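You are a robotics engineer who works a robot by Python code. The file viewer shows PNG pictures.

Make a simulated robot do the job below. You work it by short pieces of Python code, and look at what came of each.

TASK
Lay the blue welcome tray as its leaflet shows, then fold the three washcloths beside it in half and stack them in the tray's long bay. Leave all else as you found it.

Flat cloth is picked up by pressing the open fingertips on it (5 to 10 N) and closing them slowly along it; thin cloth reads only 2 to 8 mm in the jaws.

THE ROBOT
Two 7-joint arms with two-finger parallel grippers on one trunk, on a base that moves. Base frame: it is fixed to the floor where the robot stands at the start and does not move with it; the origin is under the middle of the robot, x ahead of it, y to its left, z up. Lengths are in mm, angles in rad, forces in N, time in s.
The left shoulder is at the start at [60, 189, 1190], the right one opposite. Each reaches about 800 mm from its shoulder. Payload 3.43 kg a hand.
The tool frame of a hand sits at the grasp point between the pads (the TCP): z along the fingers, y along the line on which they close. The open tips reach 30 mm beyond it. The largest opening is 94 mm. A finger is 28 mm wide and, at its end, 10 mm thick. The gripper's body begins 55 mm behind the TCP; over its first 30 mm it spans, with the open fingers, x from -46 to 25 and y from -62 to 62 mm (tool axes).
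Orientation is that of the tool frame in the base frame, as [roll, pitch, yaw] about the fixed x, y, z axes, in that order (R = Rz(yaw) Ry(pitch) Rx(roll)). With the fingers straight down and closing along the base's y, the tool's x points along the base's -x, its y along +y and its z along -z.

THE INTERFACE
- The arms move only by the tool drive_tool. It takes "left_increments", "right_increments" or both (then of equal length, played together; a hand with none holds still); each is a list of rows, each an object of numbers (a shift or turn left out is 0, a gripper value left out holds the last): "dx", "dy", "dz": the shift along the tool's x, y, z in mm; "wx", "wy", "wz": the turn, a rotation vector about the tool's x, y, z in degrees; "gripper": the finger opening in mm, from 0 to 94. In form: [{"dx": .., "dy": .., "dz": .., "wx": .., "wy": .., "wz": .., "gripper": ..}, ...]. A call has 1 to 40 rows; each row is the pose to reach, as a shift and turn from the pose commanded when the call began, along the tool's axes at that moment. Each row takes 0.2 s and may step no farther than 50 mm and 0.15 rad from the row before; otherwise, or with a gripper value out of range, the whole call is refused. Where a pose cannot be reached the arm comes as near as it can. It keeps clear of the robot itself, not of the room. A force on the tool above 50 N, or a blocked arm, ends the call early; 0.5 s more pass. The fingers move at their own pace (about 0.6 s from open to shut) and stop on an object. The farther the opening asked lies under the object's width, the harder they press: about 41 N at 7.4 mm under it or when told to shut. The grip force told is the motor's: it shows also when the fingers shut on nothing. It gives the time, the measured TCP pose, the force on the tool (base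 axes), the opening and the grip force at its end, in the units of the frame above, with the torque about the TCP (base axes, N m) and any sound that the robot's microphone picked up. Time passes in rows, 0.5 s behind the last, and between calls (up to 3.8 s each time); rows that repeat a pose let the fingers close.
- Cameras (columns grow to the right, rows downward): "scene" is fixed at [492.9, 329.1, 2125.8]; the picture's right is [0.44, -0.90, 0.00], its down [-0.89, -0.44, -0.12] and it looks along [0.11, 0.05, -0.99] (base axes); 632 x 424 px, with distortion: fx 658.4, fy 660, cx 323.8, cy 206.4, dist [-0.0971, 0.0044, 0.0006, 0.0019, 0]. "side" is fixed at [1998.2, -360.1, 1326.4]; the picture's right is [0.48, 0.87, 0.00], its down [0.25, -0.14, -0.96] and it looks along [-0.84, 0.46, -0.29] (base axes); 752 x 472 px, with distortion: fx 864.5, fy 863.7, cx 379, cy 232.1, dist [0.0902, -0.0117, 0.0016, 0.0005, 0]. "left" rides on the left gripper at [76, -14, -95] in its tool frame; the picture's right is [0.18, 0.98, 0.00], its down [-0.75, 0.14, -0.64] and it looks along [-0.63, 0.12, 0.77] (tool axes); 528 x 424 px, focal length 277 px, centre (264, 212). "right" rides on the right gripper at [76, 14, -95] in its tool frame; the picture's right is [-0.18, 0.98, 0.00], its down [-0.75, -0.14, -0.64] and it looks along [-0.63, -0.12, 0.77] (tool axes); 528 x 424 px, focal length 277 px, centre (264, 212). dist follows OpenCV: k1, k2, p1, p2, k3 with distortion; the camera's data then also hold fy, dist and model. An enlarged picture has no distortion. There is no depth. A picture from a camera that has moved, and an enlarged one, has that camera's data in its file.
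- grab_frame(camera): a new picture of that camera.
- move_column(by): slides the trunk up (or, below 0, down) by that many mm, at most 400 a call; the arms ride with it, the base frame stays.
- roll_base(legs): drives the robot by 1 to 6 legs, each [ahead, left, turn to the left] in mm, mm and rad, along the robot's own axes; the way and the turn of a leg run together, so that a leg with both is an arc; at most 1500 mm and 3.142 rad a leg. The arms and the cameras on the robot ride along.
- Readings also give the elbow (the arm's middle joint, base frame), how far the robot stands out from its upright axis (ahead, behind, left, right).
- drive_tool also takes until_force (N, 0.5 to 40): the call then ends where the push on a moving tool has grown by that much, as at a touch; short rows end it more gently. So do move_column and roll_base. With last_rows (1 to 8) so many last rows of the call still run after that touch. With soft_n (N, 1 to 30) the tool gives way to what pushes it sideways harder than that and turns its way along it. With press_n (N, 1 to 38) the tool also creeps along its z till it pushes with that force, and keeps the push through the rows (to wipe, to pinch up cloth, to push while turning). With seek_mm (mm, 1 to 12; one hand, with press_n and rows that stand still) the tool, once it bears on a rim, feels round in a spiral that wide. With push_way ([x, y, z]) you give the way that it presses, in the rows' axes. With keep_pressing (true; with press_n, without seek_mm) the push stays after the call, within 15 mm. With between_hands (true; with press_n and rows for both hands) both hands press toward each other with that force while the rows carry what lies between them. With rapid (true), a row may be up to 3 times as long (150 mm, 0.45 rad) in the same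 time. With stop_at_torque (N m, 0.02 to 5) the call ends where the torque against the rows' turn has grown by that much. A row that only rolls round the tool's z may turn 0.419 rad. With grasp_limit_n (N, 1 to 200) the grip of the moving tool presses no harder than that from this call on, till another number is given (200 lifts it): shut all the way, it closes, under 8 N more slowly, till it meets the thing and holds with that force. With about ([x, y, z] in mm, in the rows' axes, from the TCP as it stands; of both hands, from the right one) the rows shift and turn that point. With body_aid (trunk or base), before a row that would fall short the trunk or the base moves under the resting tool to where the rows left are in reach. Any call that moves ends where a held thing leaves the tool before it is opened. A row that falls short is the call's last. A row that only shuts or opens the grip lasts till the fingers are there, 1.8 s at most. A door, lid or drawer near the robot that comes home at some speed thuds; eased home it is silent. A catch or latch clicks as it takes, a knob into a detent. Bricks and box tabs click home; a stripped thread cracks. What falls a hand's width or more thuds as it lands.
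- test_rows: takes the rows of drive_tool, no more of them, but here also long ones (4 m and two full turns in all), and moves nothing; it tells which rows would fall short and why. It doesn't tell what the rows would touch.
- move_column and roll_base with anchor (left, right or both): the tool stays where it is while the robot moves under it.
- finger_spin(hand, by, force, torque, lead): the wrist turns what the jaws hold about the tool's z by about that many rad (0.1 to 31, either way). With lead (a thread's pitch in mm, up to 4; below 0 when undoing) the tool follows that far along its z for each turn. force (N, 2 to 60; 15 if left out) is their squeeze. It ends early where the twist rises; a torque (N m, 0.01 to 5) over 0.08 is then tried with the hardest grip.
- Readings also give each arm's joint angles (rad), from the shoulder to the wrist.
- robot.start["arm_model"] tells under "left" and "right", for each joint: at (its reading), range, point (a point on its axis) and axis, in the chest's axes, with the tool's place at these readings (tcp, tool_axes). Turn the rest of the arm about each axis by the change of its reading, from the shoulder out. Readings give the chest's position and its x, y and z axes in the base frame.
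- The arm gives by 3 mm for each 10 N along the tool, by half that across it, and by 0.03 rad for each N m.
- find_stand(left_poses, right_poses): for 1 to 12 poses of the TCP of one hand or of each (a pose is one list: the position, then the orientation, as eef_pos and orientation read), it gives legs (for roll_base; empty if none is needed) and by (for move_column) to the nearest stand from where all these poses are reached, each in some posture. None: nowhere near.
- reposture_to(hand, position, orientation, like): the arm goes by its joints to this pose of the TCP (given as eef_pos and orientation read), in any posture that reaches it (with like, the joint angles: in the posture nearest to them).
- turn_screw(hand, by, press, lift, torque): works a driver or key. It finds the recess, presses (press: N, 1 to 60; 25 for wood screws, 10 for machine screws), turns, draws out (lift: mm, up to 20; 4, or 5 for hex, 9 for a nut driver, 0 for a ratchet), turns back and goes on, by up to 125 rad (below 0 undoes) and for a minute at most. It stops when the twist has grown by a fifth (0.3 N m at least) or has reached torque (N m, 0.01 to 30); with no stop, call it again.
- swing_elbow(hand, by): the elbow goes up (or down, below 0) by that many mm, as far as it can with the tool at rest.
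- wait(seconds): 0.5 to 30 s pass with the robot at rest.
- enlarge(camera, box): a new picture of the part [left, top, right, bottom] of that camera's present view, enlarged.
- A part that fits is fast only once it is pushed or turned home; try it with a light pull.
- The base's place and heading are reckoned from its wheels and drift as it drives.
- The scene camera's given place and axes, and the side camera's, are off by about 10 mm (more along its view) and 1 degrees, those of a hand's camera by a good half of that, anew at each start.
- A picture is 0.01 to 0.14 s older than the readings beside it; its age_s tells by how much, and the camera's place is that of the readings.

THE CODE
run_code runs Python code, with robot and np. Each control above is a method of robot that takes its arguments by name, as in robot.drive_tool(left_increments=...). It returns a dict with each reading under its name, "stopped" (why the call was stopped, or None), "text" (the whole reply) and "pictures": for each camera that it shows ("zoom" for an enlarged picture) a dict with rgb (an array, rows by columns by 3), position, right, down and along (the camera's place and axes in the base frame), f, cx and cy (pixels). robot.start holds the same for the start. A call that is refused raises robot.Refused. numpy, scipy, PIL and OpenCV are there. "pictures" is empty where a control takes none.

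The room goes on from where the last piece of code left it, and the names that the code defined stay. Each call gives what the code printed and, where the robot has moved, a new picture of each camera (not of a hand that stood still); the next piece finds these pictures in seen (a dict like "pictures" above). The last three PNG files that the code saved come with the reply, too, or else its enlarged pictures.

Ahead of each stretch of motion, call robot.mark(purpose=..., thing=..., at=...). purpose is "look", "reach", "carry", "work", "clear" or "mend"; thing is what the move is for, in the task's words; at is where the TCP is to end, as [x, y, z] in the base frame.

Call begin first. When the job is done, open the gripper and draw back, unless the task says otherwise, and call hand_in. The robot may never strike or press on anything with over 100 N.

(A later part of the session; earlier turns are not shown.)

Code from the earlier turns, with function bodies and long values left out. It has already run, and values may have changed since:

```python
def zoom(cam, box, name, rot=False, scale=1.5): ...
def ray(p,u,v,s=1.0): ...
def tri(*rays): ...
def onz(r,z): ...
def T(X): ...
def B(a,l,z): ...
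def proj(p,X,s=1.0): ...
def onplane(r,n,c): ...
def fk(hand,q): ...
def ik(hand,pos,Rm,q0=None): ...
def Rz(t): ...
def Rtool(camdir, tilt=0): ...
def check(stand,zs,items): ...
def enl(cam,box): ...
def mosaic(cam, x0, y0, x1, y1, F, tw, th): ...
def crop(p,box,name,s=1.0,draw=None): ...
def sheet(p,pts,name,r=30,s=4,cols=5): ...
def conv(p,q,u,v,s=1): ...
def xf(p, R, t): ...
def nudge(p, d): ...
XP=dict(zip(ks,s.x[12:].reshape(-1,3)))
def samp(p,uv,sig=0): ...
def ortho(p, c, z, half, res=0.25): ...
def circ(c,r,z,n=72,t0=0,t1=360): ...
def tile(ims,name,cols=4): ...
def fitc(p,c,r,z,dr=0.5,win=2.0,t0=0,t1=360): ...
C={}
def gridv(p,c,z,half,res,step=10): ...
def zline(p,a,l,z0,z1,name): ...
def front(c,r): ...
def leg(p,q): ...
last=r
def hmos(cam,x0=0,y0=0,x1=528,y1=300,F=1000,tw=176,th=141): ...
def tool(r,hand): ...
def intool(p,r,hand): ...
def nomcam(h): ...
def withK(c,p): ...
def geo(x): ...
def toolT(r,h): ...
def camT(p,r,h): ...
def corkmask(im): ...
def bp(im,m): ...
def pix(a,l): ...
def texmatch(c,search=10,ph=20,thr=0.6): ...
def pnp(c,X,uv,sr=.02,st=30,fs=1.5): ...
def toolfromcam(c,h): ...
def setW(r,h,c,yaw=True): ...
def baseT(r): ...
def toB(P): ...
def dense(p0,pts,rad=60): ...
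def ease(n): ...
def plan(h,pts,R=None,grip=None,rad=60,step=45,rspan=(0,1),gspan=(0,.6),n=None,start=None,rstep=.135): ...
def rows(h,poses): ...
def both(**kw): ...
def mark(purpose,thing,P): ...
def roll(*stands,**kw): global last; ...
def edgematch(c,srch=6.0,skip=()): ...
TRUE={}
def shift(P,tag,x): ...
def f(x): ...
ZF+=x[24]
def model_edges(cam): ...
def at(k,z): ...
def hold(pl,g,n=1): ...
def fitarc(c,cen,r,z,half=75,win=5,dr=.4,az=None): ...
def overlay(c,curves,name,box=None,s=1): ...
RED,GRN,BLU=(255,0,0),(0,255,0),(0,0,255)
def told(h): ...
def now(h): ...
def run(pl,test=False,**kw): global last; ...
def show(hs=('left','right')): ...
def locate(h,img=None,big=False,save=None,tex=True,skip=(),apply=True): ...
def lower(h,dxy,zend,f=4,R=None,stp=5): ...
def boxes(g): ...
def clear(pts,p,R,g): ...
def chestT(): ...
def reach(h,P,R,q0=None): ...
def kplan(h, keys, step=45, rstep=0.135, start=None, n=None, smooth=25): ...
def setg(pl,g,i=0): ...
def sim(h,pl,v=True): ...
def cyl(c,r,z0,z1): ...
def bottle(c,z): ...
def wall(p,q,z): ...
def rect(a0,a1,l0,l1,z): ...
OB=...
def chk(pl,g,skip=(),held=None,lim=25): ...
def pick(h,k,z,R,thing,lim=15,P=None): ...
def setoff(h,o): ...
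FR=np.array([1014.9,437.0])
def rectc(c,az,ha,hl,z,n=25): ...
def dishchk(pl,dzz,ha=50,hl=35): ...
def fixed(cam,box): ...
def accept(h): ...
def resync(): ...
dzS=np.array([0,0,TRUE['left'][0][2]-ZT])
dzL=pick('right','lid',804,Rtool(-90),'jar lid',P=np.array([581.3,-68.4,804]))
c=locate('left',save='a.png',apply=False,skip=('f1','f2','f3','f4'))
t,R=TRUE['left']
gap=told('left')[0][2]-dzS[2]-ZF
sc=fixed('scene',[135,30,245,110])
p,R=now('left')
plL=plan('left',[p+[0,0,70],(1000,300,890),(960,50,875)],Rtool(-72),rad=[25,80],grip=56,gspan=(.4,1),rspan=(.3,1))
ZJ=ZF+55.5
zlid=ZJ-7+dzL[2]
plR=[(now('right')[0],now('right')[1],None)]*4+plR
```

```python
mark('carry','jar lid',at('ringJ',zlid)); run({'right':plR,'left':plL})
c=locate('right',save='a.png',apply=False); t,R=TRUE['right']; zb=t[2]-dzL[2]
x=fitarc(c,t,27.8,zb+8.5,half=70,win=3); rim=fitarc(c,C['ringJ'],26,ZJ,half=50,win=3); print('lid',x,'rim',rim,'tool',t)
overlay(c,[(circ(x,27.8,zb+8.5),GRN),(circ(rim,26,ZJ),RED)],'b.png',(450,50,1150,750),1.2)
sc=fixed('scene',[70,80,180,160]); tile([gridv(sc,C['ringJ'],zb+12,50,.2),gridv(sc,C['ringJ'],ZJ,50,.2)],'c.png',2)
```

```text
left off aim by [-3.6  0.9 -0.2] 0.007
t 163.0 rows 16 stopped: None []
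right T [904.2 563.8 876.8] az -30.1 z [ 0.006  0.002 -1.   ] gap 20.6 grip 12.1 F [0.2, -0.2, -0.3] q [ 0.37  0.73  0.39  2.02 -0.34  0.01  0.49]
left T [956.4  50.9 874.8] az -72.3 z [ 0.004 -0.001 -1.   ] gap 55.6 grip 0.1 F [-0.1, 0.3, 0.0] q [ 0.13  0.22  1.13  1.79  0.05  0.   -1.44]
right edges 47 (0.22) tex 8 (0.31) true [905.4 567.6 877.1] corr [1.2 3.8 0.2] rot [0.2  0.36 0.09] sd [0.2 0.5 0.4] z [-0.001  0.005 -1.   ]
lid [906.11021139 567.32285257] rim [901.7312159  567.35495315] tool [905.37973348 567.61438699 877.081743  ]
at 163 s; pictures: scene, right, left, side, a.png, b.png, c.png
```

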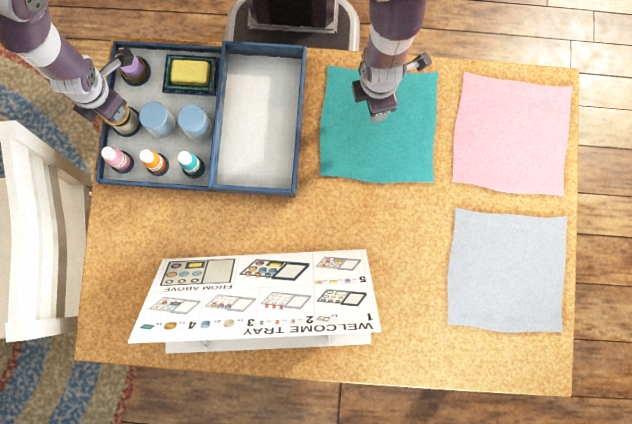

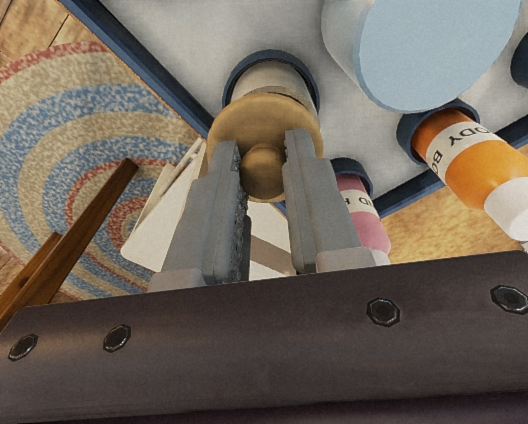

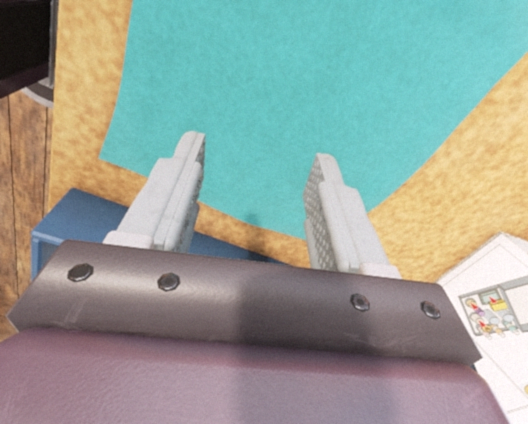

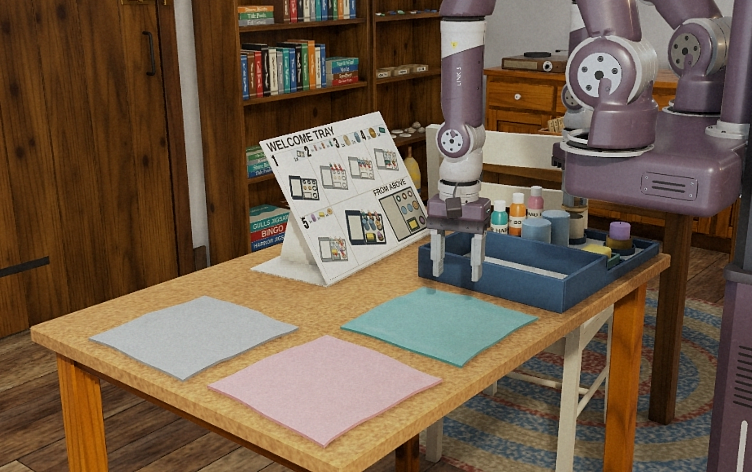

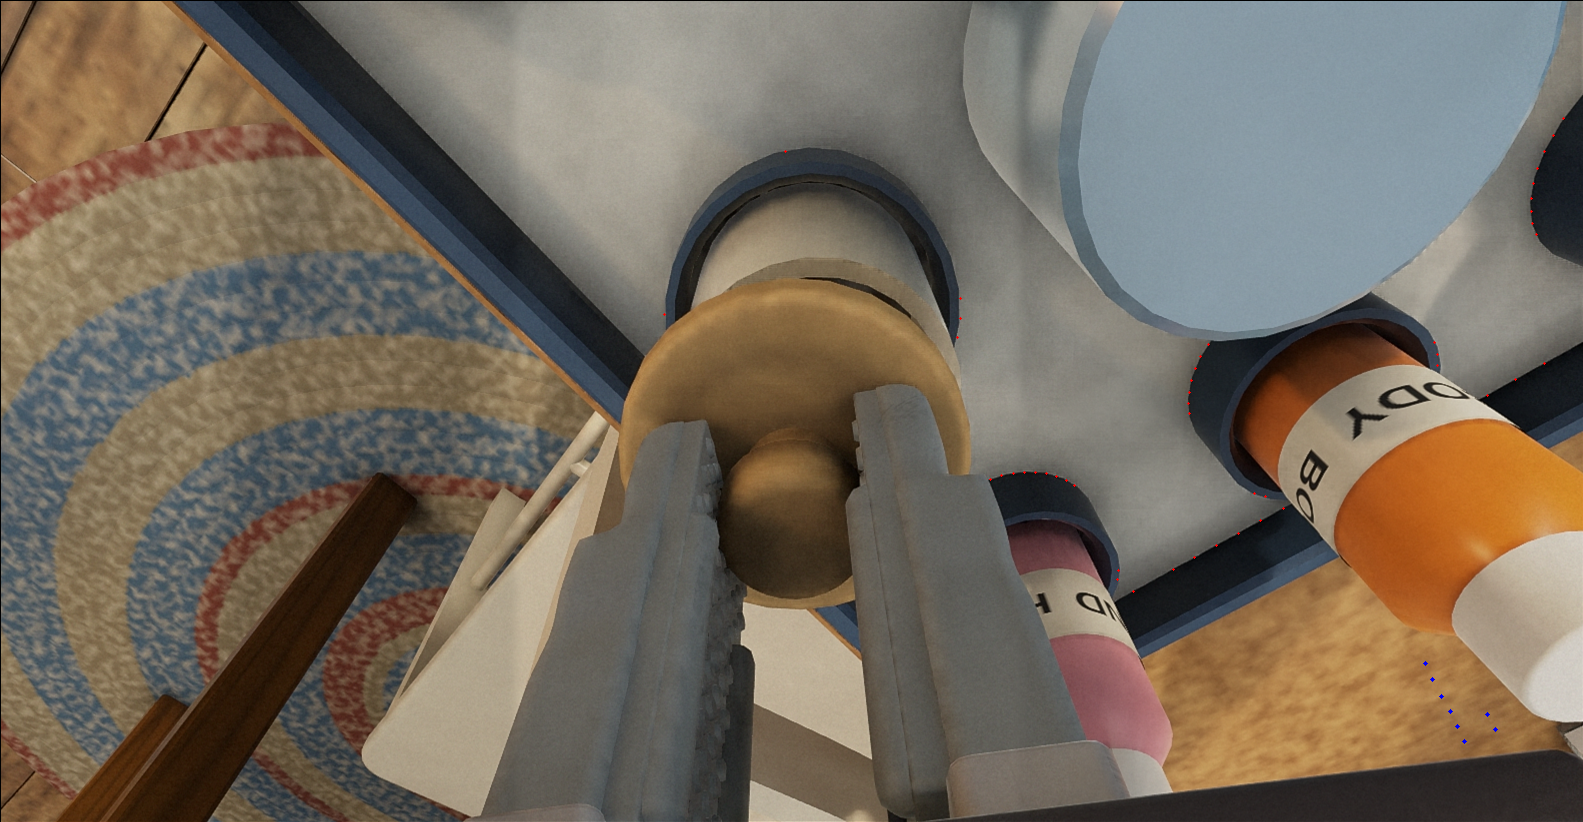

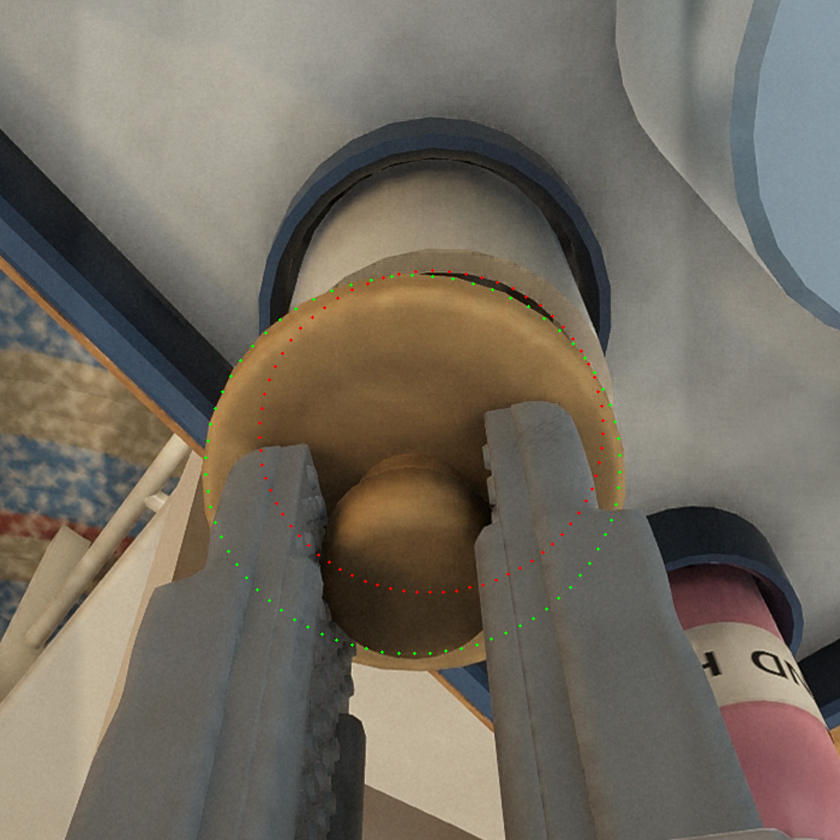

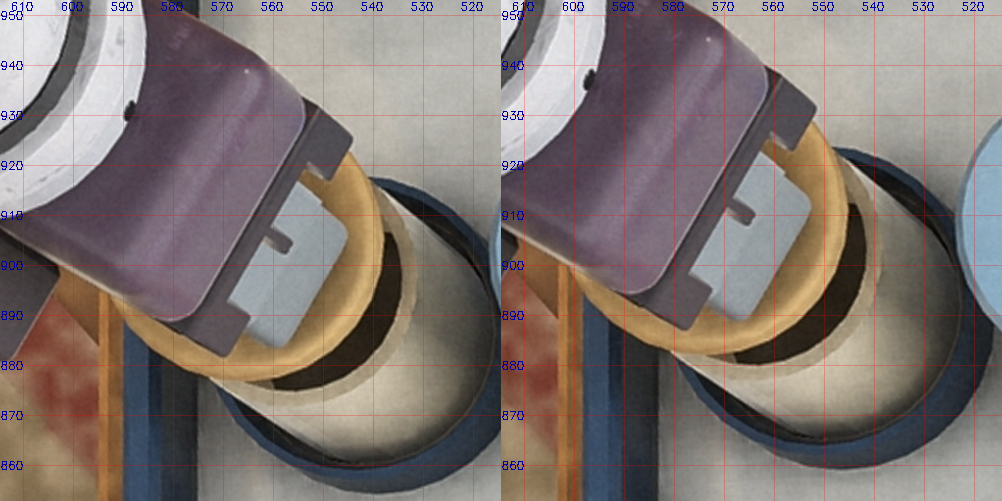

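```python
accept('right')
lower('right',np.array([-2.6,-2.8]),zlid-4,f=5); print('over expected seat',told('right')[0][2]-zlid)
sc=fixed('scene',[70,80,180,160]); tile([gridv(sc,C['ringJ'],ZJ+2,50,.2),fixed('side',[510,180,636,259])['rgb']],'c.png',2)
```

```text
right off aim by [-0.3  0.3  2.8] 0.007
t 164.8 rows 5 stopped: stopped in row 5 (right hand): the force on the tool changed by as much as was asked; the commanded pose now lies on the row's line, as far along as the tool got ["stopped in row 5 (right hand): the force on the tool changed by as much as was asked; the commanded pose now lies on the row's line, as far along as the tool got"]
right T [902.4 565.1 858.3] az -30.1 z [ 0.006  0.002 -1.   ] gap 20.6 grip 12.0 F [0.0, -0.6, -0.1] q [ 0.36  0.7   0.54  1.89 -0.35  0.02  0.52]
over expected seat -1.2005338414857079
at 165 s; pictures: scene, right, side, c.png
```

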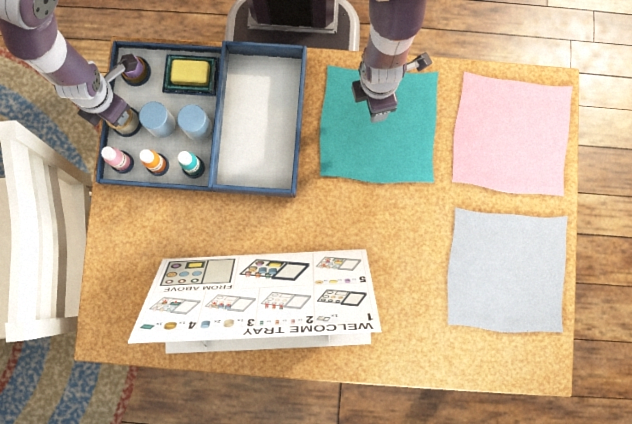

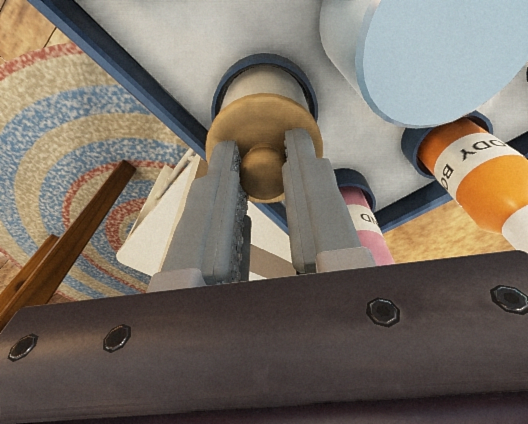

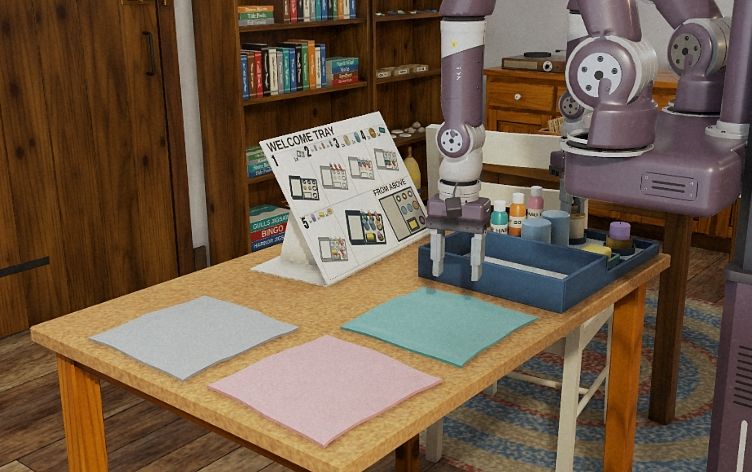

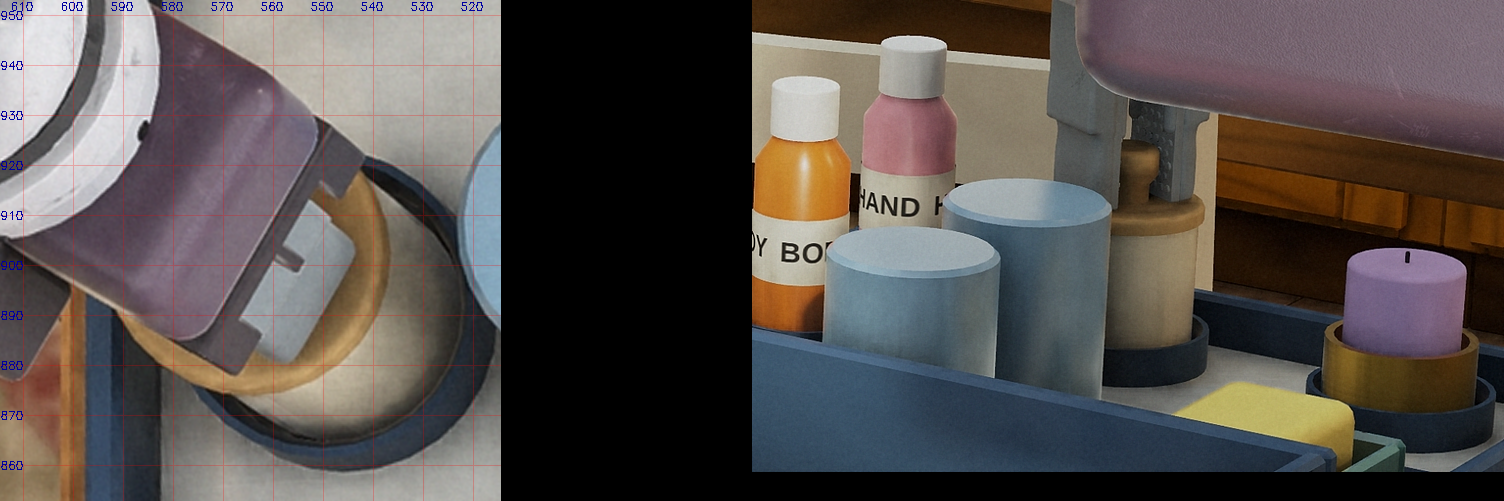

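```python
def pair(c,phi,z,hs=78):
    u=np.array([np.cos(np.radians(phi)),np.sin(np.radians(phi))]); c=np.array(c[:2],float)
    return {'right':(np.r_[c+hs*u,z],Rtool(phi)),'left':(np.r_[c-hs*u,z],Rtool(phi+180))}
CL={k:np.mean([XP[k+'_'+s] for s in('nl','nr','fl','fr')],0) for k in 'tpg'}; print(CL)
def segd(a,b,c,d):
    P=np.linspace(a,b,15);Q=np.linspace(c,d,15); return np.linalg.norm(P[:,None]-Q[None],axis=2).min()
def evalstand(st,keys,zs=1200):
    Rb=Rz(st[2]); o=np.array([st[0],st[1],zs])
    for nm,c,phi,z in keys:
        pr_=pair(c,phi,z); s=nm.ljust(9); J={}
        for h in('left','right'):
            pos=Rb.T@(pr_[h][0]-o); q,e=ik(h,pos,Rb.T@pr_[h][1]); t,_,pts=fk(h,q); J[h]=np.vstack([pts[[3,5]],t])
            s+=f" {h[0]} x,y {pos[:2].round(0)} e{e:4.1f} j5-7 {q[4:].round(2)}"
        print(s,'arm gap %d'%min(segd(J['left'][i],J['left'][i+1],J['right'][j],J['right'][j+1]) for i in(0,1) for j in(0,1)))
bay=[('over',(922,338),0,950),('touch',(922,338),0,890),('end',(922,243),0,805)]
for st in((1250,45,160),(1250,60,165)):
    print(st); evalstand(st,[('teal',CL['t'],90,788),('teal up',CL['t'],90,930),('mid',(930,170),45,955),('pink',CL['p'],86.5,788),('pink up',CL['p'],86.5,930)]+bay)
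evalstand((1150,-30,180),[('grey',CL['g'],89.5,788),('grey up',CL['g'],89.5,930)])
evalstand((1110,0,170),[('grey',CL['g'],89.5,788),('grey up',CL['g'],89.5,930)])
```

```text
{'t': array([938.35739914,  25.93993997, 761.21662518]), 'p': array([ 937.4360727 , -259.42723389,  761.55849904]), 'g': array([ 647.32360987, -258.70523041,  761.54571944])}
(1250, 45, 160)
teal      l x,y [260. 198.] e 0.0 j5-7 [-0.   -0.52 -1.27] r x,y [313.  51.] e 0.0 j5-7 [-0.04  0.   -1.12] arm gap 154
teal up   l x,y [260. 198.] e 0.0 j5-7 [-0.01 -0.18 -1.27] r x,y [313.  51.] e 0.0 j5-7 [-0.    0.23 -1.16] arm gap 155
mid       l x,y [376.  63.] e 0.0 j5-7 [ 0.01  0.27 -1.64] r x,y [310. -79.] e 0.0 j5-7 [-0.01  0.12 -0.71] arm gap 156
pink      l x,y [167. 468.] e 0.0 j5-7 [ 0.01 -0.05 -2.49] r x,y [212. 318.] e 0.0 j5-7 [ 0.    0.8  -0.58] arm gap 155
pink up   l x,y [167. 468.] e 0.0 j5-7 [-0.01  0.08 -2.48] r x,y [212. 318.] e 0.0 j5-7 [ 0.    0.85 -0.58] arm gap 154
over      l x,y [ 482. -136.] e 0.0 j5-7 [ 0.    0.87 -2.14] r x,y [ 335. -190.] e 0.0 j5-7 [-0.03  0.05 -0.32] arm gap 136
touch     l x,y [ 482. -136.] e 4.2 j5-7 [ 0.    0.77 -2.14] r x,y [ 335. -190.] e 0.0 j5-7 [-0.    0.27 -0.34] arm gap 139
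end       l x,y [449. -47.] e 0.0 j5-7 [ 0.    0.41 -2.25] r x,y [ 303. -101.] e 0.0 j5-7 [ 0.   -0.18 -0.  ] arm gap 114
(1250, 60, 165)
teal      l x,y [272. 189.] e 0.0 j5-7 [-0.   -0.4  -1.31] r x,y [312.  38.] e 0.0 j5-7 [-0.    0.12 -1.1 ] arm gap 155
teal up   l x,y [272. 189.] e 0.0 j5-7 [-0.01 -0.11 -1.3 ] r x,y [312.  38.] e 0.0 j5-7 [-0.    0.26 -1.1 ] arm gap 155
mid       l x,y [377.  44.] e 0.0 j5-7 [ 0.    0.36 -1.67] r x,y [299. -91.] e 0.0 j5-7 [-0.    0.31 -0.65] arm gap 156
pink      l x,y [204. 466.] e 0.0 j5-7 [-0.84  0.   -1.62] r x,y [235. 313.] e 0.0 j5-7 [ 0.    0.78 -0.54] arm gap 155
pink up   l x,y [204. 466.] e 0.0 j5-7 [-0.    0.18 -2.46] r x,y [235. 313.] e 0.0 j5-7 [ 0.    0.84 -0.54] arm gap 151
over      l x,y [ 464. -163.] e 0.0 j5-7 [ 0.    0.88 -2.17] r x,y [ 313. -204.] e 0.0 j5-7 [-0.06  0.02 -0.26] arm gap 133
touch     l x,y [ 464. -163.] e 2.0 j5-7 [ 0.    0.83 -2.17] r x,y [ 313. -204.] e 0.0 j5-7 [-1.    0.    0.68] arm gap 133
end       l x,y [440. -72.] e 0.0 j5-7 [ 0.    0.43 -2.28] r x,y [ 289. -112.] e 0.0 j5-7 [ 0.   -0.24  0.06] arm gap 103
grey      l x,y [503. 307.] e 0.0 j5-7 [ 0.    0.41 -1.84] r x,y [502. 151.] e 5.1 j5-7 [-0.    0.93 -0.91] arm gap 157
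grey up   l x,y [503. 307.] e 0.0 j5-7 [ 0.    0.56 -1.84] r x,y [502. 151.] e 3.5 j5-7 [-0.    0.93 -0.91] arm gap 156
grey      l x,y [398. 412.] e 0.0 j5-7 [ 0.    0.27 -1.99] r x,y [424. 258.] e16.4 j5-7 [ 0.    0.93 -0.85] arm gap 162
grey up   l x,y [398. 412.] e 0.0 j5-7 [ 0.    0.45 -1.99] r x,y [424. 258.] e12.3 j5-7 [ 0.    0.93 -0.85] arm gap 159
at 165 s; pictures: none, as the robot has not moved
```

```python
S3=(1245,55,160)
def predrive(P,R,st):   # where a hand must be now, to be at P,R once the base stands at st
    b=baseT(last); Rd=Rz(b[2]-st[2]); return Rd@(np.array(P)-[st[0],st[1],0])+[b[0],b[1],0],Rd@R
OB['lid']=np.vstack([cyl(C['ringJ'],28,820,827),cyl(C['ringJ'],11,827,847)])
p,R=now('right'); tgt=pair(CL['t'],90,875); PR,RR=predrive(*tgt['right'],S3); PL,RL=predrive(*tgt['left'],S3); print(PR,PL,now('left')[0])
plR=kplan('right',[(p+[0,0,55],Rtool(-28)),((920,430,915),Rtool(30)),(PR,RR)],smooth=25); plR=setg(plR,56,4)
chk(plR,56); chk(plR[:4],40); print([int(np.linalg.norm(a[0][:2]-now('left')[0][:2])) for a in plR]); run({'right':plR},test=True)
```

```text
[940.40286133 210.02857337 875.        ] [993.55898313  63.36423989 875.        ] [956.37191962  50.92251393 874.76499041]
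clearance {'tumbA': (9.4, 0), 'jar': (22.5, 0), 'lid': (15.5, 0)}
clearance {'tumbA': (15.7, 0), 'jar': (22.5, 0), 'lid': (8.7, 0)}
[517, 516, 504, 487, 470, 452, 435, 418, 400, 383, 363, 343, 322, 302, 282, 261, 241, 221, 200, 180, 166, 159]
22 rows: every row is in reach
at 165 s; pictures: scene, side
```

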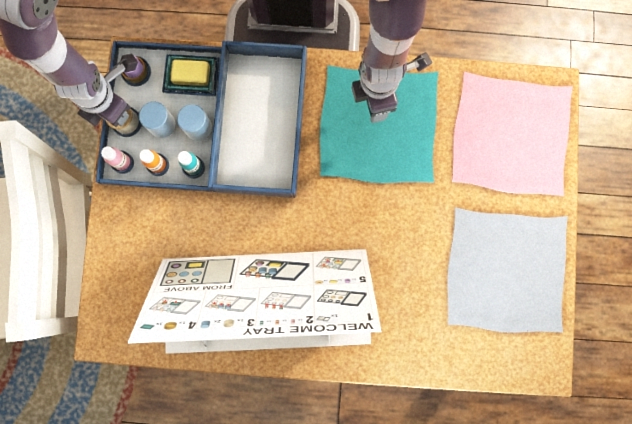

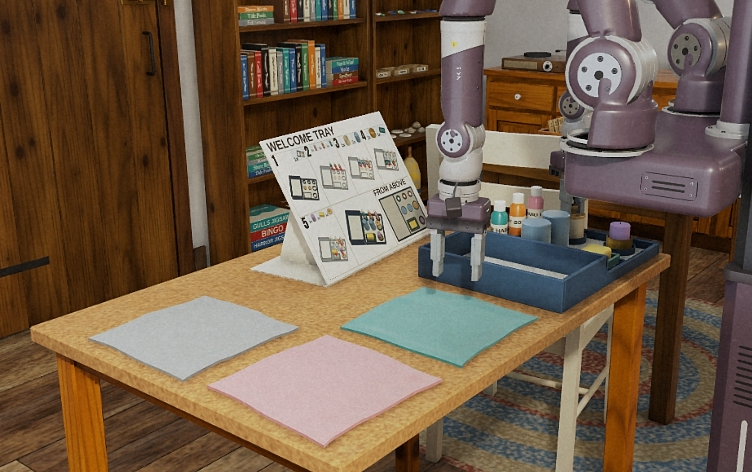

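```python
mark('clear','jar lid',p+[0,0,30]); run({'right':[(p,R,40)]})
mark('reach','teal washcloth',np.r_[CL['t'][:2],790]); run({'right':plR})
roll(S3); resync()
locate('left',big=True,save='a.png'); locate('right',big=True,save='b.png')
sc=fixed('scene',[90,30,320,200]); crop(sc,[0,0,632,424],'c.png',2)
```

```text
t 165.5 rows 1 stopped: None []
right T [902.8 564.9 858.2] az -30.1 z [ 0.006  0.002 -1.   ] gap 39.6 grip 0.2 F [-0.2, 0.3, 1.0] q [ 0.36  0.71  0.53  1.89 -0.35  0.01  0.52]
t 172.1 rows 22 stopped: None []
right T [940.3 209.6 875.6] az 109.7 z [ 0.008 -0.002 -1.   ] gap 55.6 grip 0.0 F [-0.1, -0.2, 0.0] q [-0.79  1.02 -0.11  2.12  0.06  0.12 -1.19]
None [1248.7   53.6  159.7] ['robot x, y, heading: [1161.0, 511.0, -3.115]']
left T [898.3 -55.2 874.2] az -92.3 z [ 0.004  0.002 -1.   ] gap 55.6 grip 0.1 F [0.0, 0.4, -0.1] q [ 0.13  0.22  1.13  1.8   0.05  0.   -1.44]
right T [938.4  99.9 875.8] az 89.7 z [ 0.007 -0.003 -1.   ] gap 55.6 grip 0.0 F [0.0, -0.5, -0.2] q [-0.79  1.02 -0.11  2.12  0.06  0.12 -1.19]
left edges 0 (-1.00) tex 214 (0.22) true [899.1 -58.4 872.8] corr [ 0.9 -3.3 -1.3] rot [-0.06  0.59  0.33] sd [0.1 0.1 0.1] z [-0.007  0.001 -1.   ]
  OFF [ 0.2 -3.4 -0.9]
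right edges 0 (-1.00) tex 155 (0.22) true [938.6  99.2 875.8] corr [ 0.2 -0.7  0. ] rot [-0.16  0.47  0.27] sd [0.2 0.2 0.1] z [-0.002 -0.006 -1.   ]
  OFF [-2.2 -1.8  0.5]
at 174 s; pictures: scene, right, left, side, a.png, b.png, c.png
```

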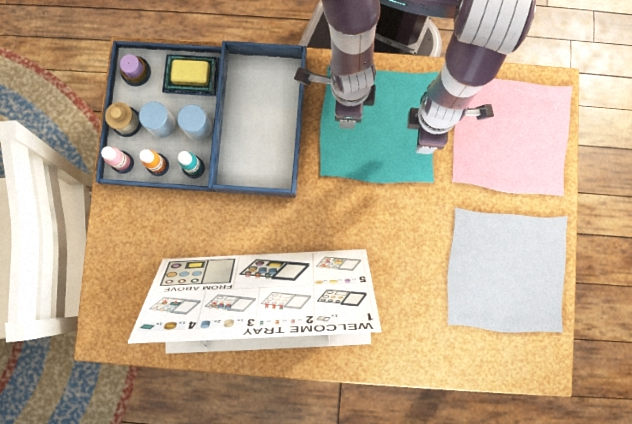

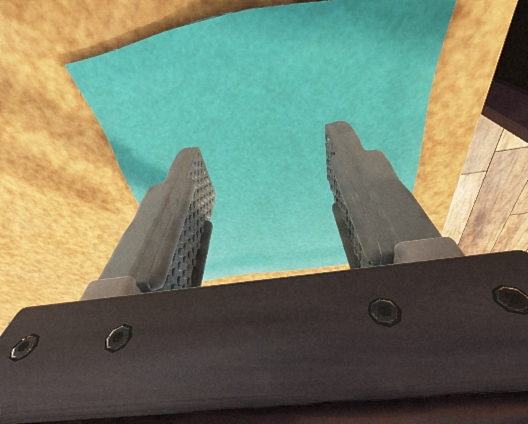

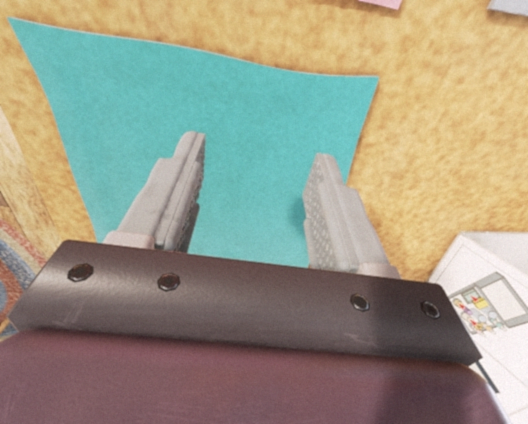

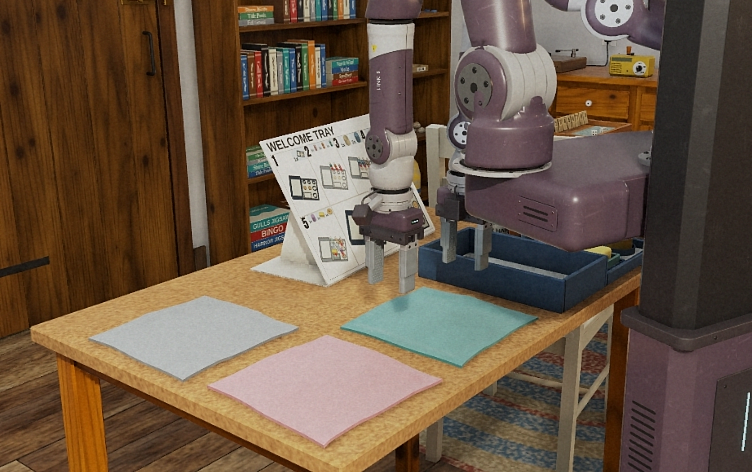

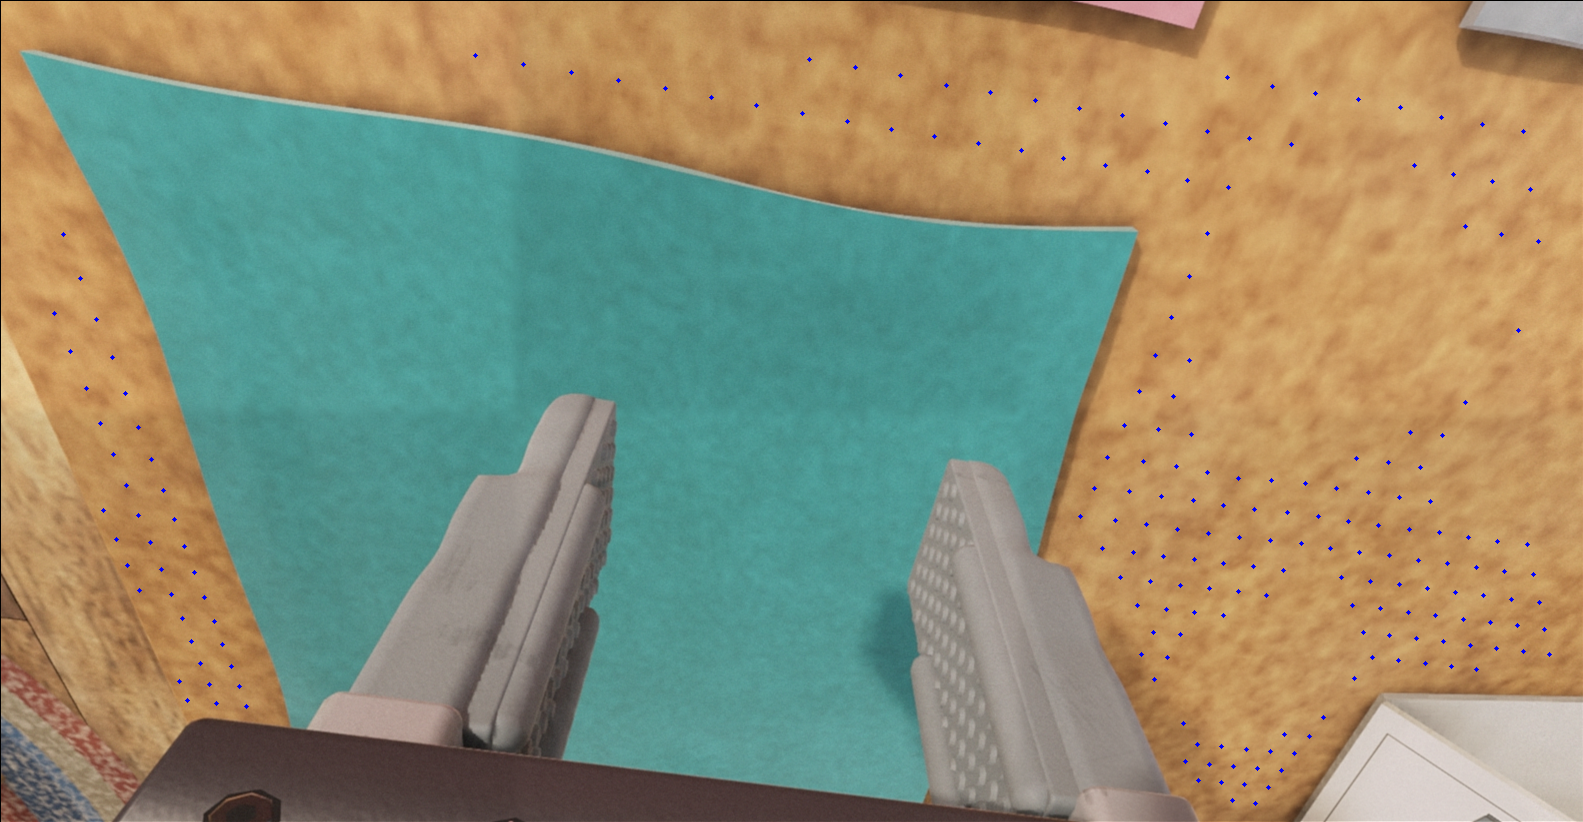

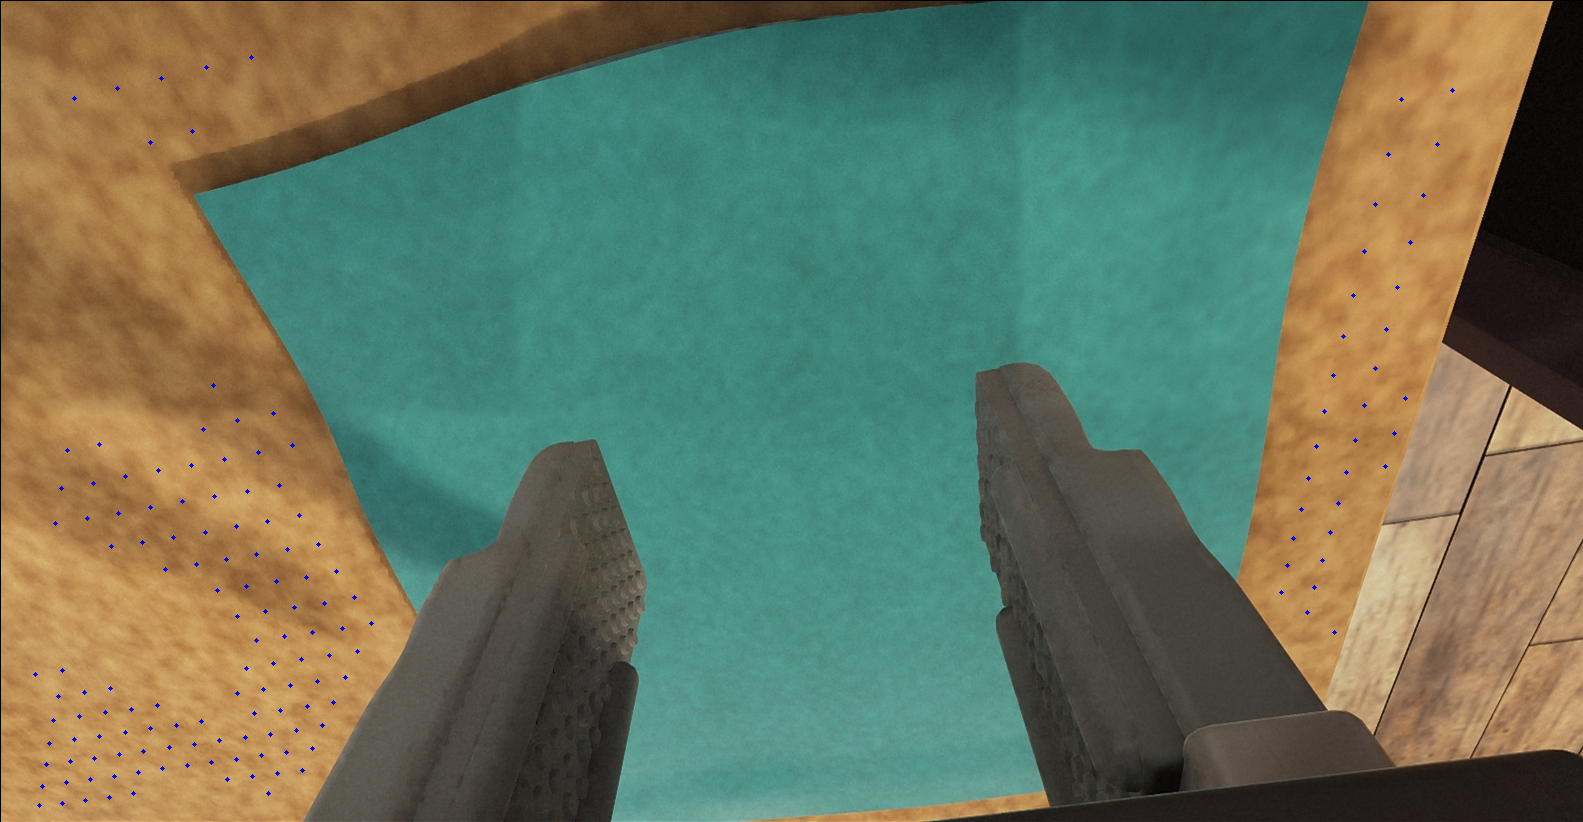

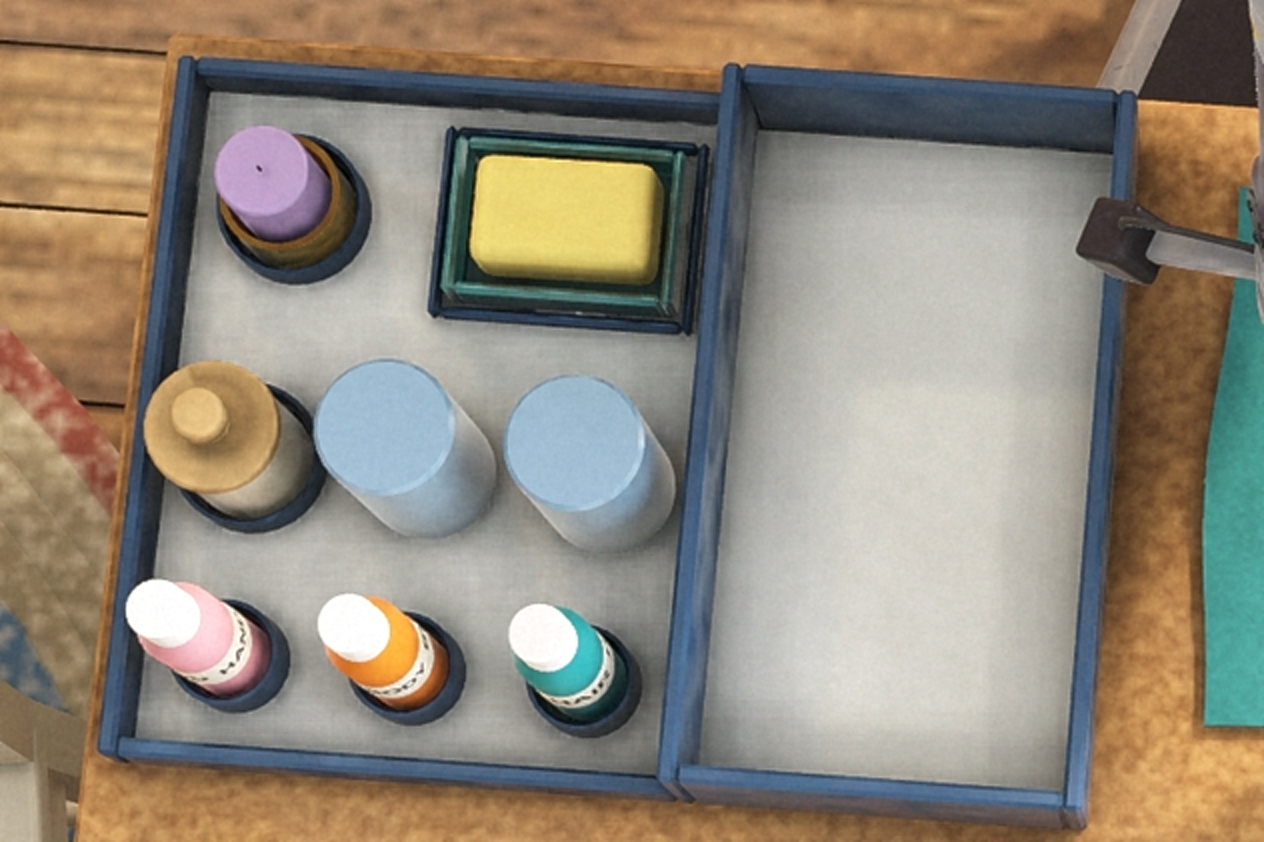

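```python
def pairpath(keys,hs,step=35,rstep=.11,smooth=25,start=None):
    # keys: (a,l,z,phi) of the pair's middle; returns plans for both hands
    if start is None:
        pr_,pl_=now('right')[0],now('left')[0]; m=(pr_+pl_)/2; start=(m[0],m[1],m[2],np.degrees(np.arctan2(*(pr_-pl_)[[1,0]]))); hs0=np.linalg.norm((pr_-pl_)[:2])/2
    else: hs0=hs
    K=np.array([start]+list(keys),float); d=np.diff(K,axis=0); ang=np.abs(np.radians(d[:,3]))
    cost=np.r_[0,np.cumsum(np.maximum((np.linalg.norm(d[:,:3],axis=1)+ang*hs*.7)/step,ang/rstep)+1e-3)]
    uu=np.linspace(0,cost[-1],400); Y=np.stack([np.interp(uu,cost,K[:,j]) for j in range(4)],1); w=min(150,max(1,int(smooth/step/(uu[1]-uu[0]))))
    E=np.vstack([2*Y[0]-Y[w:0:-1],Y,2*Y[-1]-Y[-2:-w-2:-1]]); k=np.ones(2*w+1)/(2*w+1); Y=np.stack([np.convolve(E[:,j],k,'valid') for j in range(4)],1)
    nn=1
    while np.diff(np.r_[0,ease(nn)]).max()*cost[-1]>1: nn+=1
    out={'right':[],'left':[]}
    for i,u in enumerate(ease(nn)*cost[-1]):
        y=[np.interp(u,uu,Y[:,j]) for j in range(4)]; q=pair(y,y[3],y[2],hs0+(hs-hs0)*min(1,(i+1)/3))
        for h in out: out[h].append((*q[h],None))
    return out
def cat(*pp): return {h:sum([p[h] for p in pp],[]) for h in pp[0]}
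ct=np.array([936.5,27.0]); tg=pair(ct,90.7,792.5,78)
app=both(**{h:dict(pts=[tg[h][0]+[0,0,35],tg[h][0]],R=tg[h][1],rad=[20],step=28) for h in tg})
car=pairpath([(ct[0],ct[1],925,90.7),(925,170,950,40),(922,338,945,0),(922,338,890,0),(922,300,875,0),(922,243,805,0)],76,step=50,rstep=.14,start=(*ct,792.5,90.7))
for h in app: chk(app[h],56); chk(car[h],10)
print(len(app['left']),len(car['left'])); run(cat(app,car),test=True)
```

```text
clearance {}
clearance {'bay': (21.0, 19)}
clearance {}
clearance {'bay': (21.0, 19)}
6 20
26 rows: every row is in reach
at 174 s; pictures: scene, side
```

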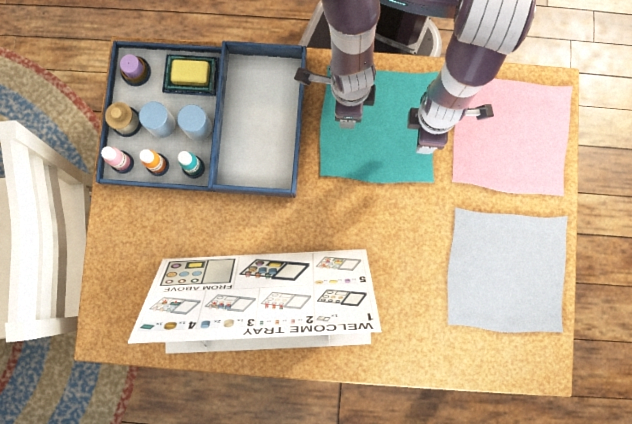

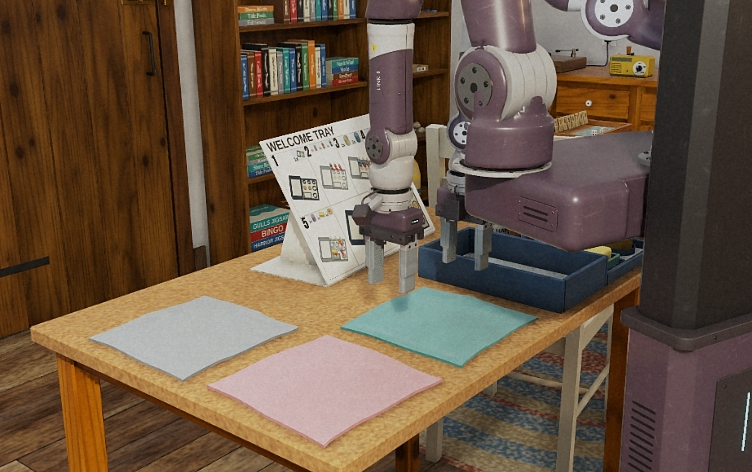

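```python
mark('reach','teal washcloth',tg['right'][0]); run(app)
def pinch(g0=56,f=7,still=4):
    gs=[None]*still+list(np.arange(g0-7,6,-7))+[0,0]
    return run({h:[(now(h)[0],now(h)[1],g) for g in gs] for h in('right','left')},press_n=f,grasp_limit_n=40)
r=pinch()
crop(fixed('side',[320,220,560,380]),[0,0,752,472],'a.png',1.7)
crop(fixed('scene',[290,40,470,200]),[0,0,632,424],'b.png',1.7)
```

```text
t 175.8 rows 6 stopped: None []
right T [936.3 105.7 793.4] az 90.2 z [ 0.009  0.    -1.   ] gap 55.6 grip 0.2 F [-0.7, 0.1, 2.1] q [-0.77  1.22  0.01  1.9   0.23  0.02 -1.39]
left T [938.1 -50.8 793.3] az -89.6 z [ 0.011 -0.004 -1.   ] gap 55.6 grip 0.1 F [-0.8, -2.6, 4.8] q [ 0.05  0.54  1.19  1.67  0.01 -0.25 -1.27]
left off aim by [3.2 0.2 0.8] 0.017
t 183.5 rows 13 stopped: None []
right T [935.4 105.6 793.1] az 90.6 z [ 0.002 -0.002 -1.   ] gap 8.2 grip 9.0 F [-0.8, -2.1, 6.9] q [-0.77  1.21  0.03  1.89  0.24  0.01 -1.4 ]
left T [940.6 -50.8 793.3] az -89.6 z [ 0.016 -0.002 -1.   ] gap 6.4 grip 8.1 F [2.9, 1.7, 7.1] q [ 0.05  0.54  1.19  1.67 -0.01 -0.24 -1.25]
at 184 s; pictures: scene, right, left, side, a.png, b.png
```

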